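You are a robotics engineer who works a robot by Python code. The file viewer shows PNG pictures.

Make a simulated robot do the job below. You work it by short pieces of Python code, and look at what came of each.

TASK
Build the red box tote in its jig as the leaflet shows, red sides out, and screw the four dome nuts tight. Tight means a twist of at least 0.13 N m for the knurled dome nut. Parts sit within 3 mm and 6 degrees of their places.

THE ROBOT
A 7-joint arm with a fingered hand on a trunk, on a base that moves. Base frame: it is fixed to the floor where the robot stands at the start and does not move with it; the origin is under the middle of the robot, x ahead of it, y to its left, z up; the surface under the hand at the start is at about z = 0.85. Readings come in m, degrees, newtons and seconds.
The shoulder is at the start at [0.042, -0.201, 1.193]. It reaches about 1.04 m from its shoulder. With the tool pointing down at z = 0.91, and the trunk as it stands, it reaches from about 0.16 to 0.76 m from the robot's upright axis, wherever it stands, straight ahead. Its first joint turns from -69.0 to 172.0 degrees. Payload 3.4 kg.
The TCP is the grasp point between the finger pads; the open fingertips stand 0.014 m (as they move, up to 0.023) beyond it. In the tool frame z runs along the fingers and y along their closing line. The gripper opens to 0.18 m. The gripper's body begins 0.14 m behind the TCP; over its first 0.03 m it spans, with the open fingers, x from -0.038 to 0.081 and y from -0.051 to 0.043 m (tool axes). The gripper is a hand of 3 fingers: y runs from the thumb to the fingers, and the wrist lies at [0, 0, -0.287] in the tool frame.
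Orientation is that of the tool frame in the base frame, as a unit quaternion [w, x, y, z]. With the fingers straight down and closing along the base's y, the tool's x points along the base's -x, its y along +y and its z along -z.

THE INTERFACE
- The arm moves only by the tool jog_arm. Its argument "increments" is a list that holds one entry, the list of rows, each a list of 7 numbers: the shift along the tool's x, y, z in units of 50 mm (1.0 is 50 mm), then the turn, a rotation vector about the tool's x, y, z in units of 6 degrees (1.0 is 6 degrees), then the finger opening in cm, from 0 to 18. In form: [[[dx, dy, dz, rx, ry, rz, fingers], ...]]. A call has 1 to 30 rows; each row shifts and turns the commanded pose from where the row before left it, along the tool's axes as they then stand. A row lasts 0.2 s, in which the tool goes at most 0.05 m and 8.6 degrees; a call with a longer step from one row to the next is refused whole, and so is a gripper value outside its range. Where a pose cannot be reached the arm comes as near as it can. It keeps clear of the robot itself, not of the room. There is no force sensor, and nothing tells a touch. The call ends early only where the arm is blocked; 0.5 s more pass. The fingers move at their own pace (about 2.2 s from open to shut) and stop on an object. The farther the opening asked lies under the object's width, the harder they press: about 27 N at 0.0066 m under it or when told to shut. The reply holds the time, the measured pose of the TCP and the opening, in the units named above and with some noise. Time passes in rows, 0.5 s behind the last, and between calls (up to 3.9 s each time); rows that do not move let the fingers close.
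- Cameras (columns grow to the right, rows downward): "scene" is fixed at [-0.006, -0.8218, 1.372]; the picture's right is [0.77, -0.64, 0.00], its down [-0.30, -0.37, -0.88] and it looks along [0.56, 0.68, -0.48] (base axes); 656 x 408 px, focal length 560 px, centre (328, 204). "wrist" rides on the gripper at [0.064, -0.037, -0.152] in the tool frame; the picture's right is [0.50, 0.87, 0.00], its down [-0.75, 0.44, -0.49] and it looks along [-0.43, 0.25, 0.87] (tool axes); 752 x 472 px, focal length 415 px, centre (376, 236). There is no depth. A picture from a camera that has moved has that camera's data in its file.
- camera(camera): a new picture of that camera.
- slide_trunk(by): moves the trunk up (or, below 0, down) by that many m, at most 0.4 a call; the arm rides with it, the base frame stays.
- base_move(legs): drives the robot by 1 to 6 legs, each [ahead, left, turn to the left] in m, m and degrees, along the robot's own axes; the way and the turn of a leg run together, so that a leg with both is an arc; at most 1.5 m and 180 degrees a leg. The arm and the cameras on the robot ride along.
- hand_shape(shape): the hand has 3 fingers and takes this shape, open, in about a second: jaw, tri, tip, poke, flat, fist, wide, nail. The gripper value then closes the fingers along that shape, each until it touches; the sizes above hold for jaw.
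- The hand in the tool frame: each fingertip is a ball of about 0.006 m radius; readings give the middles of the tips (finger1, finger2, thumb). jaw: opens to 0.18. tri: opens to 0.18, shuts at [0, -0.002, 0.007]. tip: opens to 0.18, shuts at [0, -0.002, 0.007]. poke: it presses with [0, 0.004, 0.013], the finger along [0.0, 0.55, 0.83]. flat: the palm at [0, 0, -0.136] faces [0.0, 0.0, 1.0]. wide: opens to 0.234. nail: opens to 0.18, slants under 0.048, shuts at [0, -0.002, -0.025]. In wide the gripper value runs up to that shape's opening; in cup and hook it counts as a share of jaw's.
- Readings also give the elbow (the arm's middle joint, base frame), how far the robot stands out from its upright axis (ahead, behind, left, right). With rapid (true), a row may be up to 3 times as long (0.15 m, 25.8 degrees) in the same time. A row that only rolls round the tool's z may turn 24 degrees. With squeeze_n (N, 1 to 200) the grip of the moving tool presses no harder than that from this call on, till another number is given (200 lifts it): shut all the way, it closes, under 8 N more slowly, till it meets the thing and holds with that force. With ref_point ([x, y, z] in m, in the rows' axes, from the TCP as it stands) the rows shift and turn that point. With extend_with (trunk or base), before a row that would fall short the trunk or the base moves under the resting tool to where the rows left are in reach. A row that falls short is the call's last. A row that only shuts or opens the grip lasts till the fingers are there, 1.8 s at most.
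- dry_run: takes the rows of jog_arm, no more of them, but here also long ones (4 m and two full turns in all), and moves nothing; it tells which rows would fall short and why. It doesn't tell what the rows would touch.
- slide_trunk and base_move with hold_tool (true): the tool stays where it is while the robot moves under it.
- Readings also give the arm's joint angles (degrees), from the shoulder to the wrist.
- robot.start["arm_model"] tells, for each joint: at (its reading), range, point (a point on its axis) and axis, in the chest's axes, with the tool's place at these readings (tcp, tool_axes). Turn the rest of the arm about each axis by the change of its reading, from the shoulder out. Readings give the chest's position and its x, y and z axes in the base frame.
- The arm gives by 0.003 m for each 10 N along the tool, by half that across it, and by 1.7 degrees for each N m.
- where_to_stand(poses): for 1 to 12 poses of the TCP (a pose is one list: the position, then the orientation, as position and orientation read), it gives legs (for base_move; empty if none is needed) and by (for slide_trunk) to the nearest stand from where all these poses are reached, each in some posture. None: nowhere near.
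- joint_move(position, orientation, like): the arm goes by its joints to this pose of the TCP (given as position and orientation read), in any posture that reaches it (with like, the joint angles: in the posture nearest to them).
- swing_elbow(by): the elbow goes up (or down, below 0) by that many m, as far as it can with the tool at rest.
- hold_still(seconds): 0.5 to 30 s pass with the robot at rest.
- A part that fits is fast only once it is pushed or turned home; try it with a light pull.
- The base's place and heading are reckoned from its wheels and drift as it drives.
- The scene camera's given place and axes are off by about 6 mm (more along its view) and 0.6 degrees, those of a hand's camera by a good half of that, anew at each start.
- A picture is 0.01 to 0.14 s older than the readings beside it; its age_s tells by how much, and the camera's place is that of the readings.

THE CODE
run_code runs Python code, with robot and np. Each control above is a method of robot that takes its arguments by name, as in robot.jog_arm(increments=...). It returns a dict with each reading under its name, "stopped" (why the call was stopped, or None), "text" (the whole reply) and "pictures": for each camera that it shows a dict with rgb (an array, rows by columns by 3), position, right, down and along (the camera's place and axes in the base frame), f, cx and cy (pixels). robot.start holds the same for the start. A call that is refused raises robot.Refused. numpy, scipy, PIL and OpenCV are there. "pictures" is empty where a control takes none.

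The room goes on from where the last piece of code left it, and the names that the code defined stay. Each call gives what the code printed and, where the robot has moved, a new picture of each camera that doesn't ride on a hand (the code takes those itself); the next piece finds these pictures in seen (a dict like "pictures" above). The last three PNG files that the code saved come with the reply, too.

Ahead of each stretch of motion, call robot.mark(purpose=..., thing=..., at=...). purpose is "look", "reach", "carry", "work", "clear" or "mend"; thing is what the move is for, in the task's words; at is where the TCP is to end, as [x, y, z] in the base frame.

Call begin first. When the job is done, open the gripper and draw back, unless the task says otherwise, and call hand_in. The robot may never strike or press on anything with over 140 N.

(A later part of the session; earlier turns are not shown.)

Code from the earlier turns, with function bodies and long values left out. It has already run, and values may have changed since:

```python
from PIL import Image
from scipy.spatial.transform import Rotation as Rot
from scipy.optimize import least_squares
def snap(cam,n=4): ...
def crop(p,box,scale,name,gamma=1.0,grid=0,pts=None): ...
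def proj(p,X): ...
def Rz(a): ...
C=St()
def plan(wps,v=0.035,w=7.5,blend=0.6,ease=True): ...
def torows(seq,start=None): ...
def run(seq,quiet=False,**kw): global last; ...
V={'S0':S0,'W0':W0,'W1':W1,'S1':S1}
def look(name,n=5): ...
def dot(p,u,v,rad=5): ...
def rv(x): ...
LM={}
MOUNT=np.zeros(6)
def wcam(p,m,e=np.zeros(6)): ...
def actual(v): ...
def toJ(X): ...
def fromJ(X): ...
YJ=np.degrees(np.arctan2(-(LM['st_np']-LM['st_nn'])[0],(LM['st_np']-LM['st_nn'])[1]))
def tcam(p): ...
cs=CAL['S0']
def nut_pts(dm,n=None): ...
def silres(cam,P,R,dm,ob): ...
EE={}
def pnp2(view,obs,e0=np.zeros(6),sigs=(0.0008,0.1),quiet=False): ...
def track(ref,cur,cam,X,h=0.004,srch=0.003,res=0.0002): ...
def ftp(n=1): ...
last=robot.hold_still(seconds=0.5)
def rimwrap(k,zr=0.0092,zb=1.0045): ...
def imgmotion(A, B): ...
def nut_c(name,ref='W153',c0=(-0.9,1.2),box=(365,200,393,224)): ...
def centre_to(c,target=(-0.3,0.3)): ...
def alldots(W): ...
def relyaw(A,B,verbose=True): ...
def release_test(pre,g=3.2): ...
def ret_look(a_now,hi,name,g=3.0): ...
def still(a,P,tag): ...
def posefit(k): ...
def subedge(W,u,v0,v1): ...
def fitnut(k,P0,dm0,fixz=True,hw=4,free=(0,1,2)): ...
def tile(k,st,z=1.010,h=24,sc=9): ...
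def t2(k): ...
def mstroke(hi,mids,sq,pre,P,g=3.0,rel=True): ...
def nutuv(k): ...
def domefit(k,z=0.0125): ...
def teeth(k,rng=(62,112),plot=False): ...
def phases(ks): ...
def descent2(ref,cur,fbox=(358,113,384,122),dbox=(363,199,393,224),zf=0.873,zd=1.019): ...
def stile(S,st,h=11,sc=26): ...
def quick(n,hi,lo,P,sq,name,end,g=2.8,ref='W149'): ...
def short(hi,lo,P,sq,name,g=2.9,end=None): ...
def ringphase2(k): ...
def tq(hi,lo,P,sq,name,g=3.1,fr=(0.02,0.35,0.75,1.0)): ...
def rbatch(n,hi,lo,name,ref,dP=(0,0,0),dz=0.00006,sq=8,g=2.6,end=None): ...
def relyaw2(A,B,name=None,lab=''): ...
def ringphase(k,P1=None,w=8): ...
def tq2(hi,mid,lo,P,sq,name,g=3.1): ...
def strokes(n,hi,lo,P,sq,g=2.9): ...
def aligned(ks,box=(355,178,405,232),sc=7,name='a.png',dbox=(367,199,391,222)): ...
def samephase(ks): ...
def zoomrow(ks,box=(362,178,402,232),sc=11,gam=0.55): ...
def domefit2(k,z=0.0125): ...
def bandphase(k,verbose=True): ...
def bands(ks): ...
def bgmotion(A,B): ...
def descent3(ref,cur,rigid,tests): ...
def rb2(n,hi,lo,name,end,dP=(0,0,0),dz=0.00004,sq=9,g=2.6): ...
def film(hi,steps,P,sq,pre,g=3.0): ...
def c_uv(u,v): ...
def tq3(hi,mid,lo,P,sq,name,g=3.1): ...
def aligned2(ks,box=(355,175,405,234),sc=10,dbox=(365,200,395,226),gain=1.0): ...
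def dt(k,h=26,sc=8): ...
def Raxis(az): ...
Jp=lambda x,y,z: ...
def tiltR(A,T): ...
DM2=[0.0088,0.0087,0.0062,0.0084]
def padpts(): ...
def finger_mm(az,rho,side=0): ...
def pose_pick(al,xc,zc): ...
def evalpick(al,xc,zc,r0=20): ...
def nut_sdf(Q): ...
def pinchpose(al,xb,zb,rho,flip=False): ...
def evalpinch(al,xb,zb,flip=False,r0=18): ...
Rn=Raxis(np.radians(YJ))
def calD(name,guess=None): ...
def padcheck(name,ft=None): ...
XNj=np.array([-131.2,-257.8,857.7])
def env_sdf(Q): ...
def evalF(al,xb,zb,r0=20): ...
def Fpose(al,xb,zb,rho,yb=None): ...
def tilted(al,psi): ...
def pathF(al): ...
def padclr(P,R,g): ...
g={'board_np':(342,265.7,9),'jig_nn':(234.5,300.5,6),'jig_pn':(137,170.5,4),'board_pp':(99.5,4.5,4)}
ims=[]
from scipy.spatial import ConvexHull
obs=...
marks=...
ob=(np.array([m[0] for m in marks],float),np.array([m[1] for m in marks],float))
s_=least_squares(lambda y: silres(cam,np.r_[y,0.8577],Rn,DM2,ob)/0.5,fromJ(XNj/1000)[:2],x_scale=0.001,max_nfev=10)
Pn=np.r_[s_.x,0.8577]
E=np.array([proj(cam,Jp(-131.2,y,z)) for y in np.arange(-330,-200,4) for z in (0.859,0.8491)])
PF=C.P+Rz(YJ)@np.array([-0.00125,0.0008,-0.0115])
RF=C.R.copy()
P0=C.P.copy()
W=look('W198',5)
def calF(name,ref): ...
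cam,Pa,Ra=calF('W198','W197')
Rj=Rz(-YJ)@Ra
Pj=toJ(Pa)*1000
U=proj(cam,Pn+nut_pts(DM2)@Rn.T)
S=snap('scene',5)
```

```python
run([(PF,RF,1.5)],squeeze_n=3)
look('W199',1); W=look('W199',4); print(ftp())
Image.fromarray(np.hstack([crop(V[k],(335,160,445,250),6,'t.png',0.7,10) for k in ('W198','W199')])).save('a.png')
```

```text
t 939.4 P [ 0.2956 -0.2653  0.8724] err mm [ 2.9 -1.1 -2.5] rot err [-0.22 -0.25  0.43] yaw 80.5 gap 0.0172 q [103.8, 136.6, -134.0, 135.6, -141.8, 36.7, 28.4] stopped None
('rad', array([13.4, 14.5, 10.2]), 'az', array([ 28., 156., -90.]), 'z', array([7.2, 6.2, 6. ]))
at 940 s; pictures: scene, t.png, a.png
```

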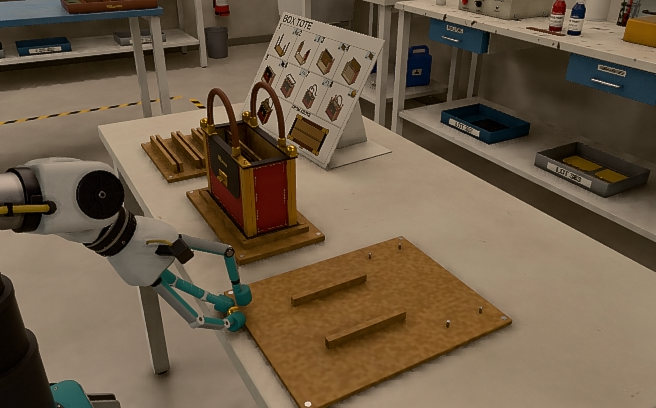

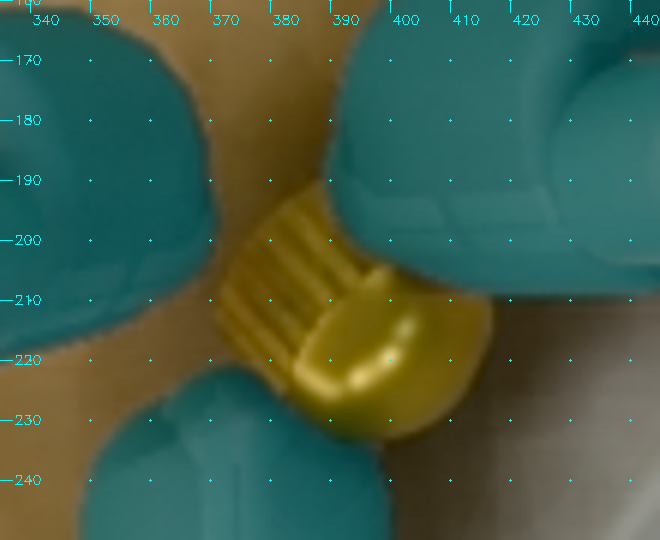

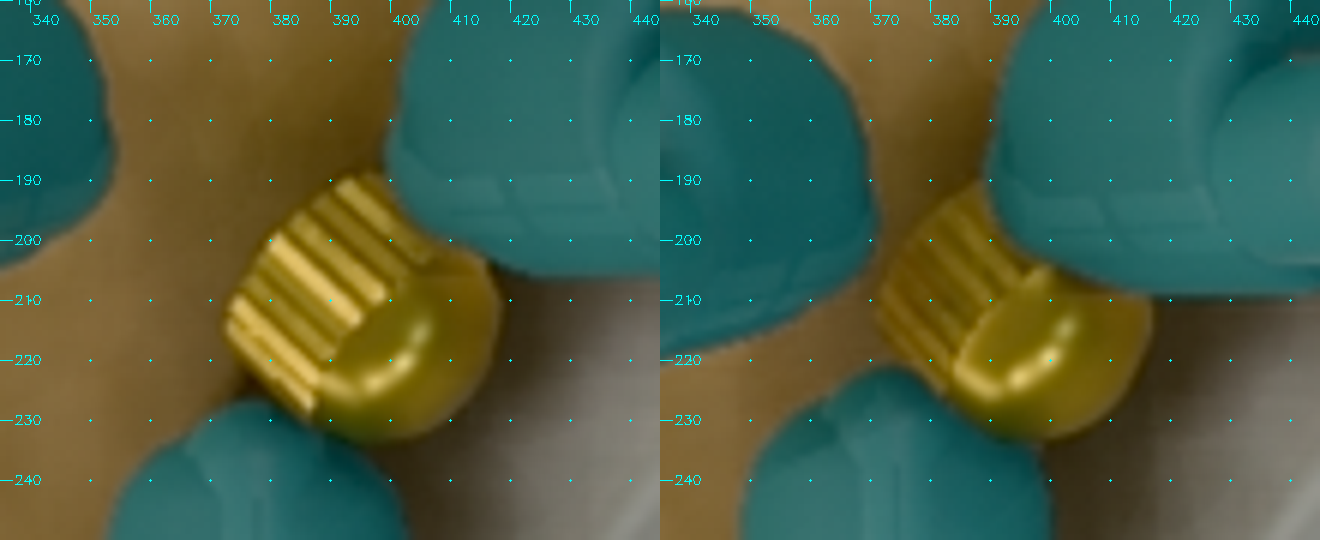

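```python
robot.mark(purpose='carry',thing='fourth dome nut: stand it upright on the board',at=[float(x) for x in Jp(-100,-250,0.878)])
P0=C.P.copy()
run([(P0+[0,0,0.006*f],RF,1.5) for f in (0.25,0.65,1.0)])
W=look('W200',3); print(ftp())
Image.fromarray(np.hstack([crop(V[k],(335,160,445,250),6,'t.png',0.7,10) for k in ('W199','W200')])).save('a.png')
S=snap('scene',3); crop(S,(205,280,265,335),14,'c.png',0.7)
```

```text
t 940.7 P [ 0.2956 -0.266   0.8803] err mm [ 2.9 -1.8 -0.6] rot err [-0.22 -0.25  0.43] yaw 80.5 gap 0.0155 q [103.1, 136.6, -132.8, 136.2, -140.9, 37.1, 28.3] stopped None
('rad', array([14.5, 14.1, 13.9]), 'az', array([ 28., 149., -90.]), 'z', array([6.2, 7.4, 6.6]))
at 941 s; pictures: scene, t.png, a.png, c.png
```

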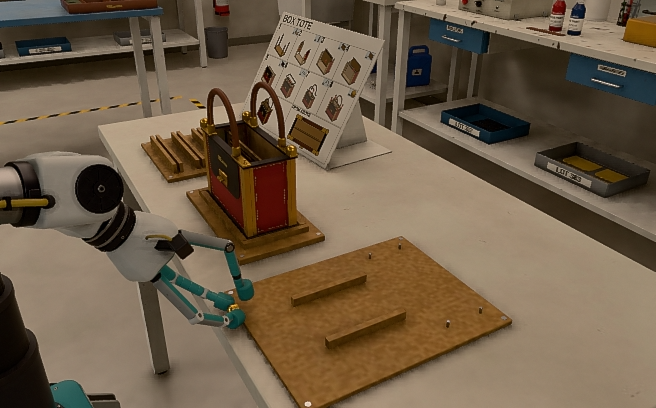

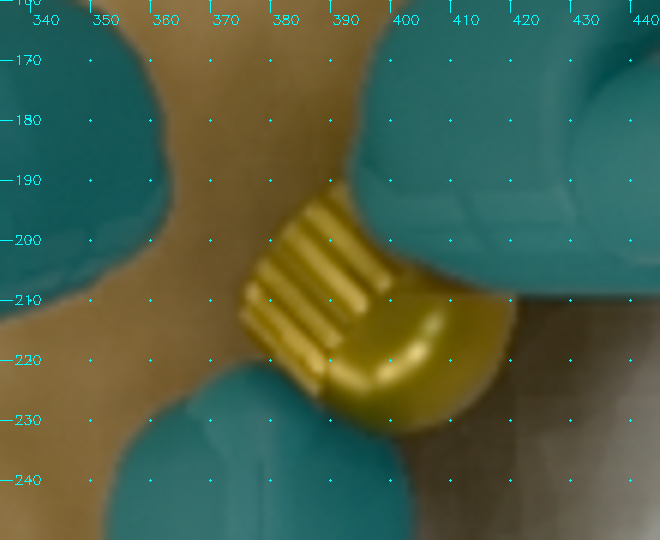

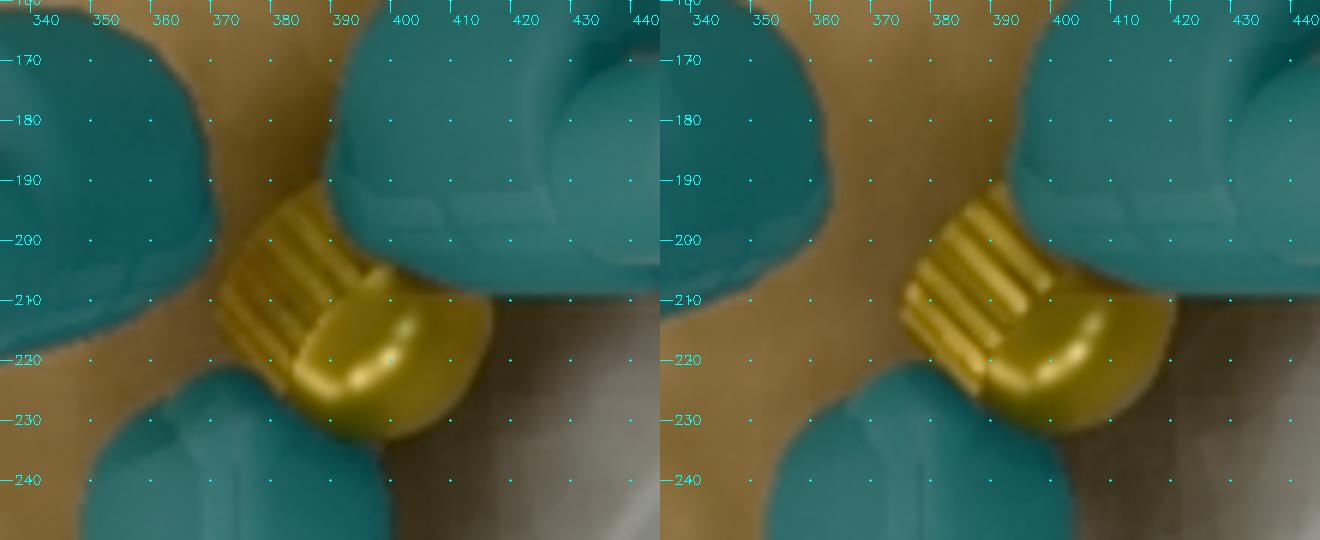

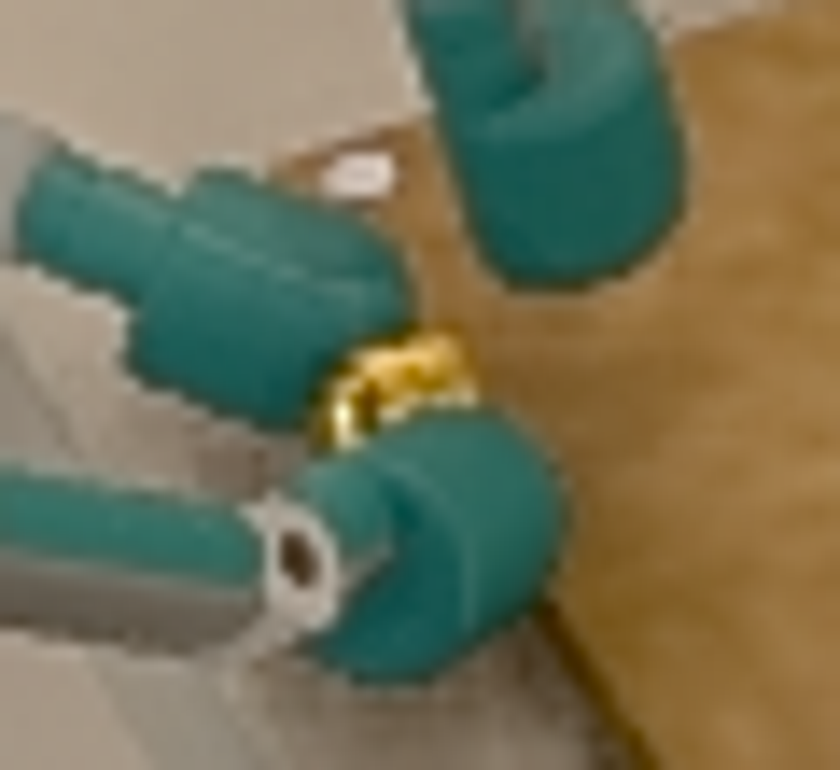

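```python
W=V['W200']; tc=tcam(W)
crop(W,(365,180,430,240),15,'b.png',0.7,5)
cam,Pa,Ra=calF('W200','W198')
def nutR(ph,yaw=0):   # tool frame: ph = angle of dome axis from -z(tool) toward +y
    return Rz(yaw)@rv(np.radians([ph,0,0]))@np.diag([1,-1,-1.])
print(nutR(50)[:,2])
```

```text
dot [335.23 266.5 ] [-1.5  2.7]
jig_nn [225.8 302.1] 0.9
jig_pn [127.6 168.6] 0.97
p1p [134.3   7.6] 0.82
W200 e [-0.009   1.4049 -0.7557] [-0.9751  0.0539 -0.1852] res [ 0.1 -0.2 -0.1 -0.1  0.1  0.4]
actual J [-135.2 -256.   878.4] cmd J [-137.  -257.   880.9]
[ 0.      0.766  -0.6428]
at 941 s; pictures: b.png
```

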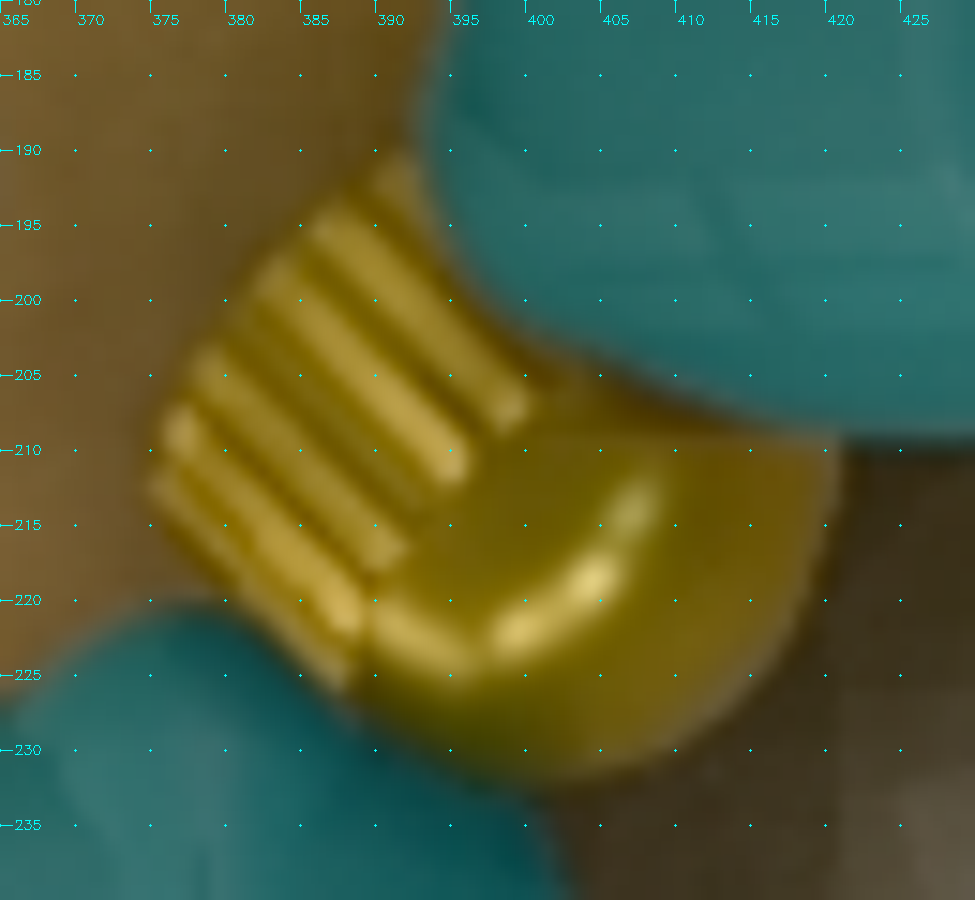

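```python
def fitheld(name,base,rim,outl,x0=0.0003,ph0=45,p0=(0,0.004,0.014)):
    tc=tcam(V[name]); ob=(np.array([m[0] for m in outl],float),np.array([m[1] for m in outl],float)); th=np.radians(np.arange(0,360,1.0))
    def rings(y):
        R=nutR(y[3],y[4]); return [proj(tc,y[:3]/1000+np.c_[0.0088*np.cos(th),0.0088*np.sin(th),np.full(360,h)]@R.T) for h in (0,0.0087)]
    def f(y):
        R=nutR(y[3],y[4]); U0,U1=rings(y); o=[]
        for pts,U in ((base,U0),(rim,U1)):
            for p in pts:
                d=np.linalg.norm(U-p,axis=1); i=d.argmin(); t=U[(i+1)%360]-U[i-1]; t/=np.linalg.norm(t); o.append(((p-U[i])@np.array([-t[1],t[0]]))/0.5)
        o+=list((silres(tc,y[:3]/1000,R,DM2,ob)+0.5)/0.5)
        c=y[:3]+R[:,2]*5; o+=[(c[0]-x0*1000)/0.5,y[4]/5]
        return np.array(o)
    s_=least_squares(f,np.r_[np.array(p0)*1000,ph0,0],x_scale=[1,1,1,3,3],max_nfev=25); y=s_.x
    print('base centre',y[:3].round(1),'ph',y[3].round(1),'yaw',y[4].round(1),'res',s_.fun.round(1))
    U=proj(tc,y[:3]/1000+nut_pts(DM2)@nutR(y[3],y[4]).T); U0,U1=rings(y)
    return y,np.vstack([U[ConvexHull(U).vertices],U0[::8],U1[::8]])
y,U=fitheld('W200',[(391,189.8),(386,194),(382.3,197.3),(378,202.8),(375.6,208),(375,212.5)],[(400,208),(395.7,212.4),(391.8,217.4),(389.3,222.5),(388,226.5)],[((421.3,211),(1,0)),((402,232.7),(0,1)),((416,226),(0.76,0.65)),((419.8,219),(0.94,0.34)),((410,230.8),(0.45,0.89))])
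crop(W,(365,180,430,240),15,'b.png',0.7,5,U)
Rt=nutR(y[3],y[4]); ft=np.array(last['fingertips'])*1000
for f_ in ft: print('tip in nut frame',((f_-y[:3])@Rt).round(1))
Pw=toJ(Pa+Ra@y[:3]/1000)*1000; aw=Rz(-YJ)@Ra@Rt[:,2]; print('world base centre',Pw.round(1),'axis',aw.round(2),'lowest',(Pa+(y[:3]/1000+nut_pts(DM2)@Rt.T)@Ra.T)[:,2].min())
Pb,Rb=actual('W198'); print('W198 base in tool',((Pn-Pb)@Rb*1000).round(1))
```

```text
base centre [ 1.7  5.4 12.4] ph 47.9 yaw -0.6 res [ 1.3  0.8  1.5  1.7  1.2 -0.  -1.4 -1.1 -0.6 -0.6  0.2 -0.4  1.5 -1.7 -0.7 -1.2  2.9 -0.1]
tip in nut frame [11.1  3.5  5.4]
tip in nut frame [-13.8   2.6   4.6]
tip in nut frame [ -1.5  17.2 -10.4]
world base centre [-131.3 -257.9  865.5] axis [-1.   -0.01  0.03] lowest 0.8567450236203565
W198 base in tool [ 0.1  5.4 14.4]
at 941 s; pictures: b.png
```

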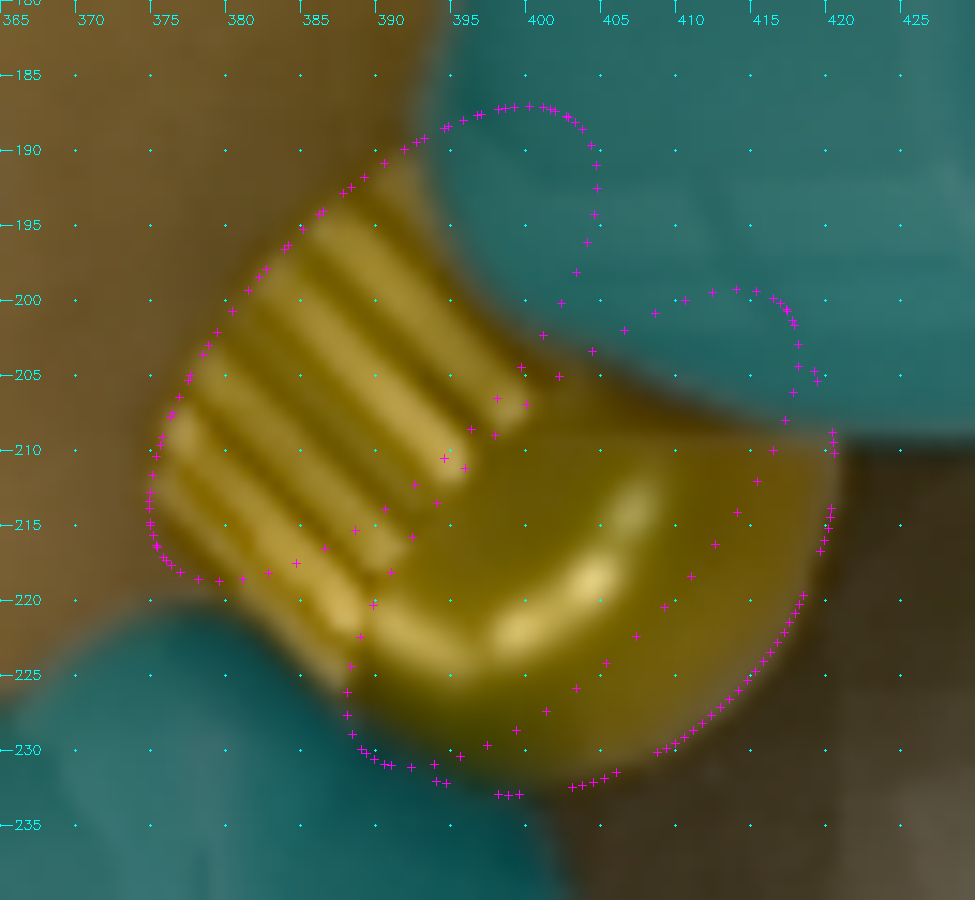

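```python
RS=tilted(-3,90); PS=Jp(-103,-246,0.885)
w=[(C.P+[0,0,0.0105],RF,1.5,0.005),(Jp(-118,-252,0.891),tilted(25,90),1.5,0.008),(PS,RS,1.5,0.008)]
seq=plan(w,v=0.008,w=5)
yh=np.array([0.5,5.4,13.8,48,0])
def heldlow(P,R,yh=yh): 
    Q=toJ(P)*1000+(yh[:3]+nut_pts(DM2)@nutR(yh[3],yh[4]).T*1000)@(Rz(-YJ)@R).T; return round(env_sdf(Q)[0],1)
print([(padclr(P-[0,0,0.002],R,g)[0],heldlow(P-[0,0,0.002],R)) for P,R,g in seq])
print(robot.dry_run(increments=[torows(seq)])['text'])
```

```text
[(np.float64(3.7), np.float64(1.3)), (np.float64(6.7), np.float64(4.1)), (np.float64(8.3), np.float64(6.8)), (np.float64(7.5), np.float64(7.0)), (np.float64(7.4), np.float64(6.8)), (np.float64(7.6), np.float64(6.4)), (np.float64(7.5), np.float64(5.8)), (np.float64(7.3), np.float64(5.2)), (np.float64(7.3), np.float64(4.7)), (np.float64(7.2), np.float64(4.4)), (np.float64(6.9), np.float64(4.3)), (np.float64(5.3), np.float64(4.3))]
every row is in reach
fingertips at the last pose, as now bent (base frame): [[0.321, -0.271, 0.877], [0.325, -0.247, 0.876], [0.344, -0.262, 0.876]]
at 941 s; pictures: scene
```

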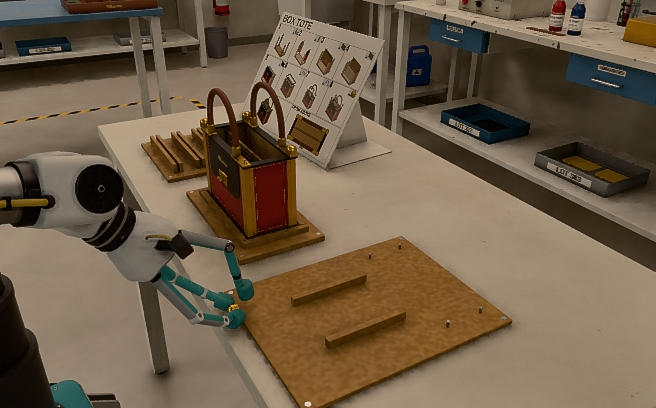

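```python
PS=Jp(-103,-246,0.886)
w=[(C.P+[0,0,0.013],RF,1.5,0.006),(Jp(-118,-252,0.894),tilted(25,90),1.5,0.008),(PS,RS,1.5,0.008)]
run(plan(w,v=0.008,w=5))
look('W201',1); W=look('W201',4); print(ftp())
Image.fromarray(np.hstack([crop(V[k],(335,160,445,250),6,'t.png',0.7,10) for k in ('W200','W201')])).save('a.png')
S=snap('scene',3); u,v=proj(cs,PS).astype(int); crop(S,(u-35,v-30,u+35,v+30),13,'c.png',0.7)
crop(W,(0,0,752,472),1.5,'b.png',0.7)
```

```text
t 944.5 P [ 0.3306 -0.2609  0.8832] err mm [ 2.5 -1.5 -2.8] rot err [0.07 0.09 0.18] yaw 80.1 gap 0.0153 q [102.1, 93.7, -123.0, 113.4, -98.3, 73.3, 30.8] stopped None
('rad', array([13.6, 13.8, 13.9]), 'az', array([ 28., 149., -90.]), 'z', array([6.6, 7.1, 6.6]))
at 944 s; pictures: scene, a.png, c.png, b.png
```

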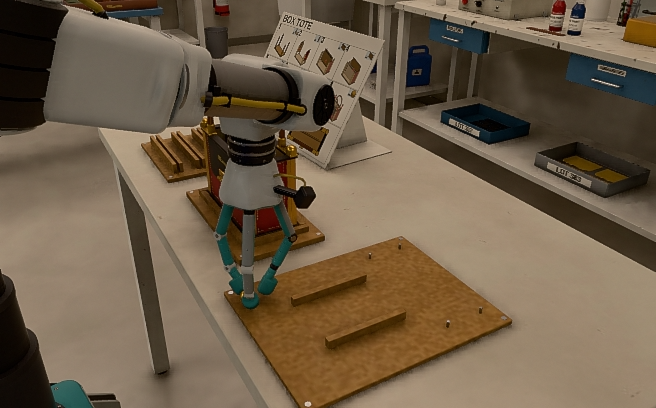

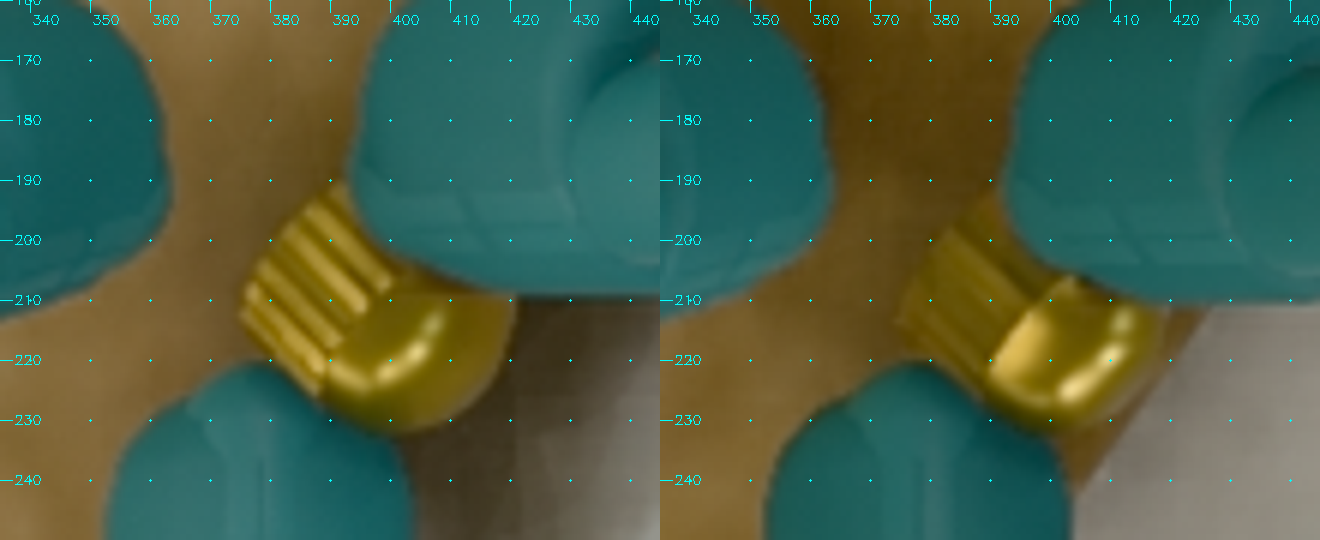

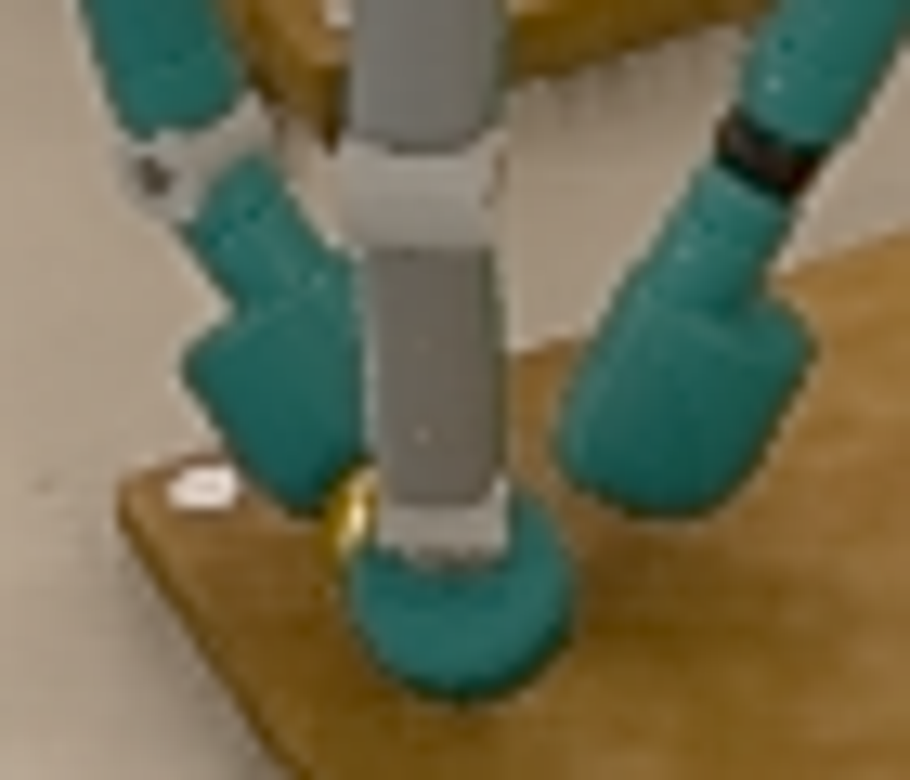

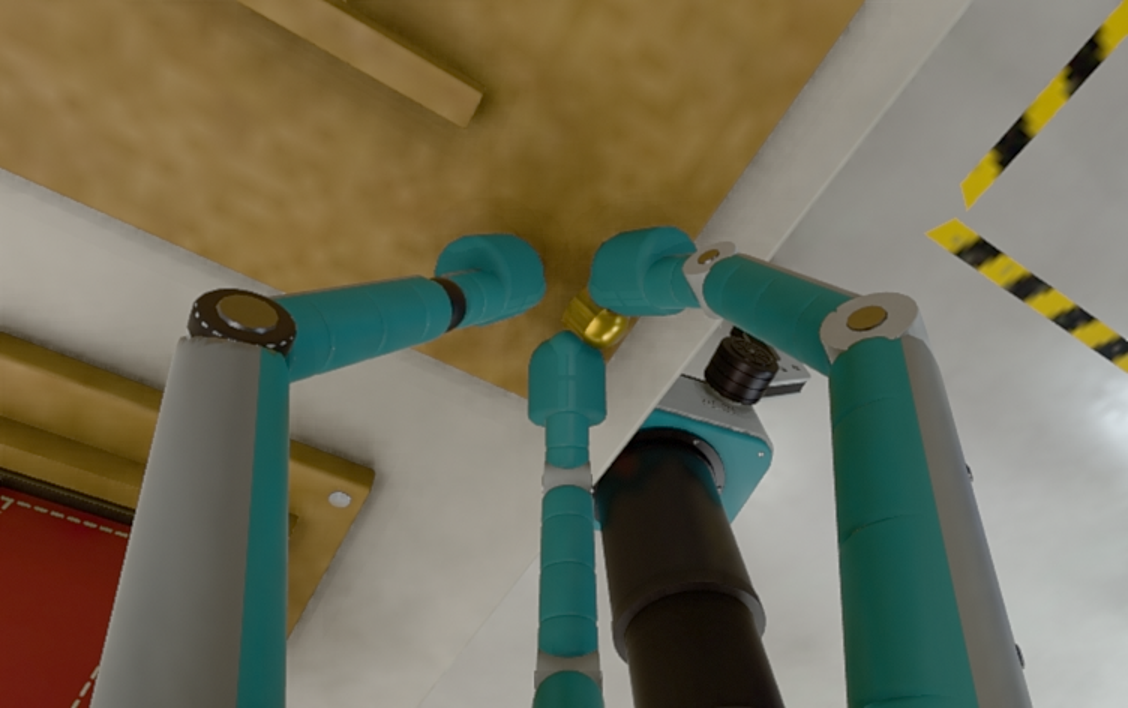

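```python
crop(W,(365,180,430,240),15,'b.png',0.55,5)
print(dot(W,226,333,9))
```

```text
(np.float64(226.62), np.float64(332.92))
at 944 s; pictures: b.png
```

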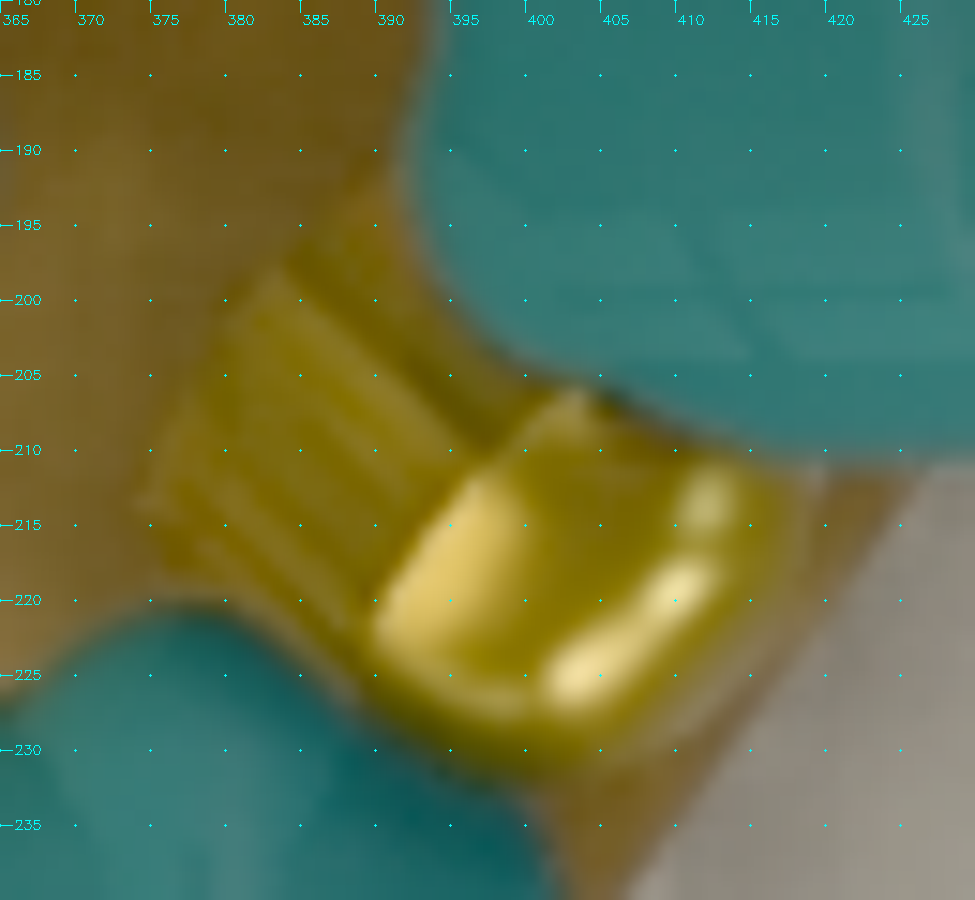

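```python
y,U=fitheld('W201',[(390,190.5),(383,197.5),(378,204),(375.3,209.5),(374.2,213.5)],[(402.5,206),(396.3,212),(392.5,217),(389.8,222),(388.8,226.5)],[((420.3,212),(1,0)),((401,232.6),(0,1)),((414.8,226),(0.76,0.65)),((418.8,219),(0.94,0.34)),((408,231),(0.45,0.89))],ph0=55)
crop(W,(365,180,430,240),15,'b.png',0.55,5,U)
c0=wcam(W,MOUNT); print(proj(c0,LM['jig_nn']))
cam=pnp2('W201',[('jig_nn',np.array([226.62,332.92]),0.3)],sigs=(0.0012,0.3)); Pa,Ra=actual('W201'); print('actual J',(toJ(Pa)*1000).round(1),'cmd J',(toJ(C.P)*1000).round(1))
Rt=nutR(y[3],y[4]); ft=np.array(last['fingertips'])*1000
for f_ in ft: print('tip in nut frame',((f_-y[:3])@Rt).round(1))
Q=y[:3]+nut_pts(DM2)@Rt.T*1000; print('lowest in tool',Q[Q[:,2].argmax()].round(1),'COM',(y[:3]+Rt[:,2]*6.6).round(1))
print('axis',(Rz(-YJ)@Ra@Rt[:,2]).round(2),'lowest z',(Pa+Q@Ra.T/1000)[:,2].min())
E=np.array([proj(cam,Jp(-130.5,y_,0.859)) for y_ in np.arange(-330,-200,6)]+[proj(cam,Jp(x_,-200.6,0.859)) for x_ in np.arange(-130,60,8)])
crop(W,(0,0,752,472),1.5,'a.png',0.7,0,E)
```

```text
base centre [ 1.1  5.3 13.2] ph 51.0 yaw -1.2 res [ 1.3  0.6  0.9  0.8  0.9 -1.1 -0.4 -0.1 -0.1 -0.7 -0.2  1.3 -1.4 -0.5 -0.7  1.8 -0.2]
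[229.7468 331.1332]
W201 e [-1.1532 -0.7083 -0.8628] [-0.1037  0.0593  0.0674] res [ 0.1 -0.1]
actual J [-101.  -247.2  883.7] cmd J [-103. -246.  886.]
tip in nut frame [10.9  4.3  5.2]
tip in nut frame [-13.    3.8   5.1]
tip in nut frame [ -0.7  17.2 -10.7]
lowest in tool [ 1.2 10.8 20.1] COM [ 1.2 10.4  9.1]
axis [-0.74 -0.02  0.67] lowest z 0.8642153605479281
at 944 s; pictures: b.png, a.png
```

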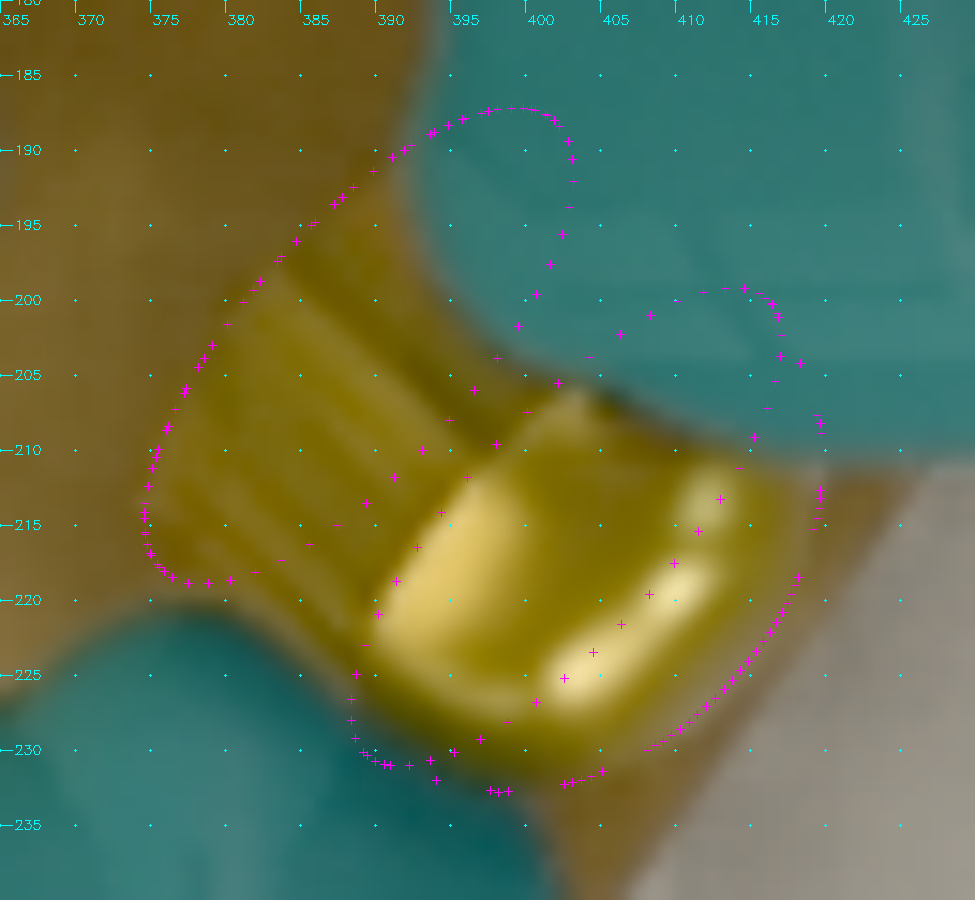

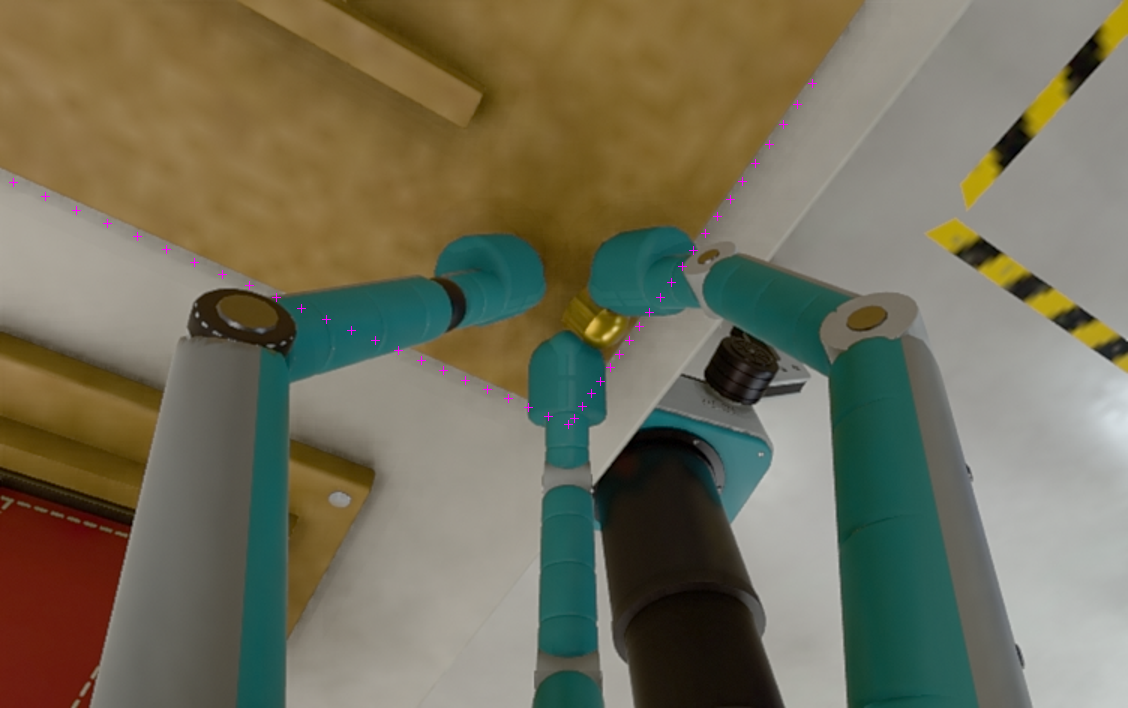

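```python
P0=C.P.copy(); ex=Rz(YJ)@np.array([1.,0,0])
seq=[(P0+ex*dx/1000+[0,0,dz/1000],tilted(-T,90),1.5) for dx,dz,T in ((0,-2,3),(0.4,-4.2,3),(2,-5.5,2.3),(4.2,-6.5,1.4),(6.2,-7.2,0.5),(7.2,-7.5,0))]
robot.mark(purpose='carry',thing='fourth dome nut: stand it upright on the board',at=[float(x) for x in seq[-1][0]])
run(seq)
look('W202',1); W=look('W202',4); print(ftp())
Image.fromarray(np.hstack([crop(V[k],(335,160,445,250),6,'t.png',0.6,10) for k in ('W201','W202')])).save('a.png')
crop(W,(355,175,425,240),14,'b.png',0.55,5)
```

```text
t 946.0 P [ 0.3384 -0.2608  0.8779] err mm [ 3.2 -0.2 -0.6] rot err [-0.15  0.18  0.43] yaw 80.3 gap 0.015 q [101.3, 94.0, -123.2, 114.2, -100.8, 70.2, 32.0] stopped None
('rad', array([13.6, 13.8, 13.9]), 'az', array([ 28., 149., -90.]), 'z', array([6.6, 7.1, 6.6]))
at 946 s; pictures: scene, t.png, a.png, b.png
```

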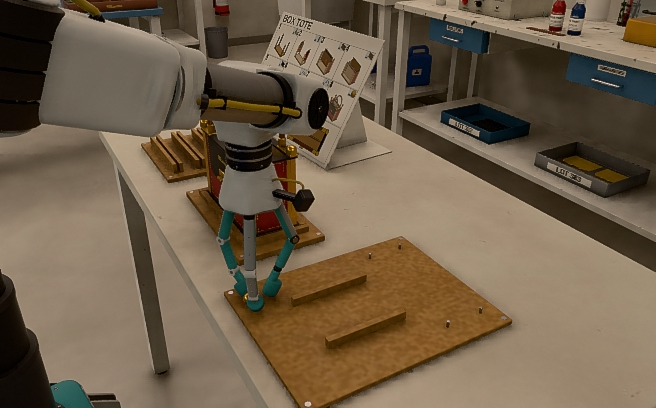

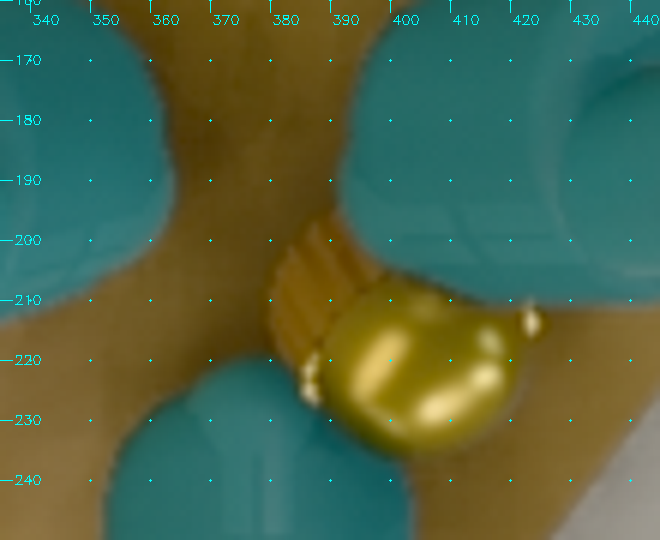

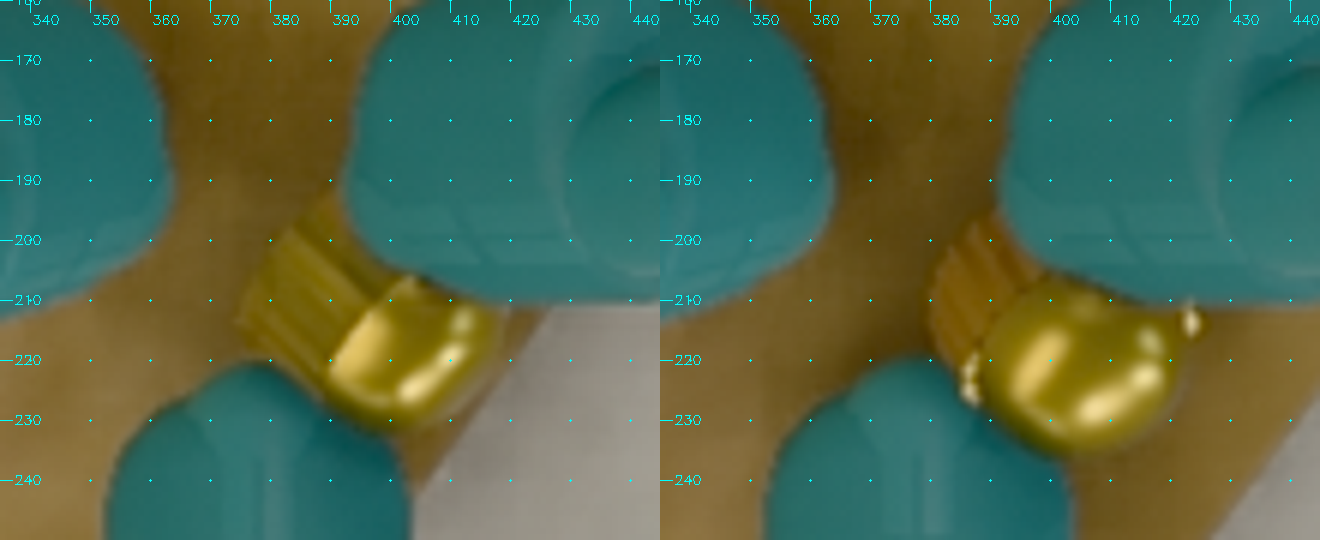

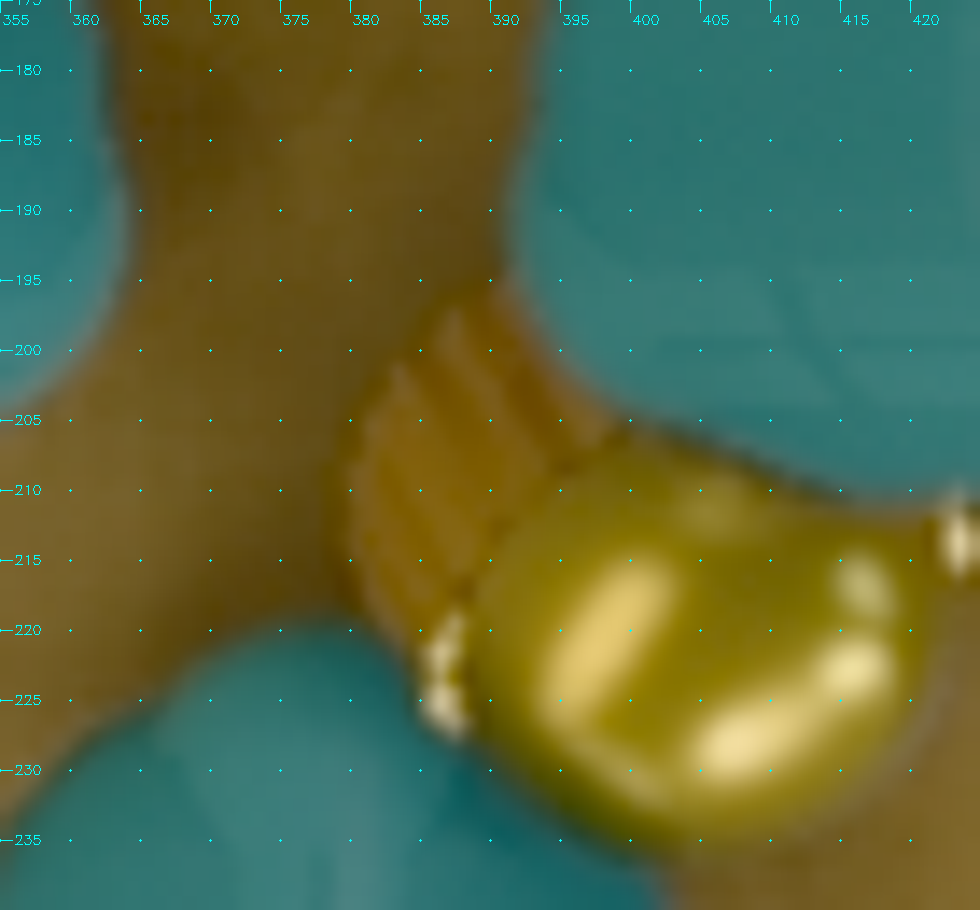

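```python
y,U=fitheld('W202',[(390,195.3),(386.5,196.8),(383,200.5),(380.3,205.5),(379.2,212),(380.3,218)],[(399,206),(394,209.3),(390,213.5),(387.3,218.5),(385.5,223)],[((425.2,214),(1,0)),((404,236.3),(0,1)),((419,230),(0.76,0.65)),((412,235),(0.4,0.92))],ph0=28)
crop(W,(365,180,435,245),14,'b.png',0.55,5,U)
Rt=nutR(y[3],y[4]); Q=y[:3]+nut_pts(DM2)@Rt.T*1000; print('lowest in tool',Q[Q[:,2].argmax()].round(1),'COM',(y[:3]+Rt[:,2]*6.6).round(1))
```

```text
base centre [ 1.   9.7 13.9] ph 23.8 yaw 1.5 res [-0.8  0.9  0.8  0.2 -0.3  1.1 -0.4 -0.1  0.  -0.2  1.3 -2.   1.6 -0.7 -0.3  1.3  0.3]
lowest in tool [ 0.8 17.7 17.4] COM [ 0.9 12.3  7.8]
at 946 s; pictures: b.png
```

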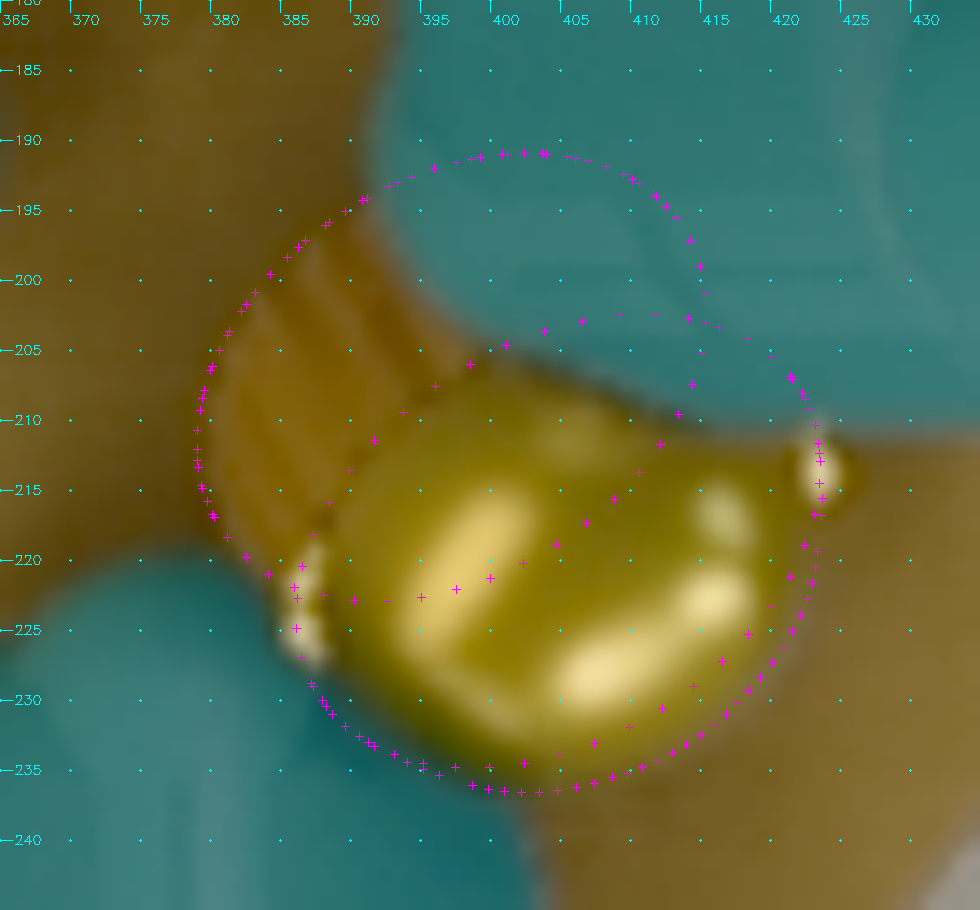

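```python
robot.mark(purpose='clear',thing='fourth dome nut: let it settle on its base',at=[float(x) for x in C.P])
run([(C.P.copy(),C.R,2.8)])
look('W203',1); W=look('W203',4); print(ftp())
tc=tcam(W); U=proj(tc,np.array([0.0008,0.0089,0.0174])+nut_pts(DM2)@np.diag([1,-1,-1.]))
crop(W,(345,165,445,250),10,'b.png',0.6,5,U[ConvexHull(U).vertices])
S=snap('scene',3); u,v=proj(cs,C.P).astype(int); crop(S,(u-35,v-30,u+35,v+30),13,'c.png',0.7)
```

```text
t 946.8 P [ 0.3382 -0.2609  0.8778] err mm [ 3.  -0.3 -0.7] rot err [-0.15  0.18  0.43] yaw 80.3 gap 0.0284 q [101.3, 94.0, -123.2, 114.2, -100.8, 70.1, 32.0] stopped None
('rad', array([19.8, 20.4, 19.8]), 'az', array([ 29., 150., -91.]), 'z', array([6.6, 6.7, 6.7]))
at 947 s; pictures: scene, b.png, c.png
```

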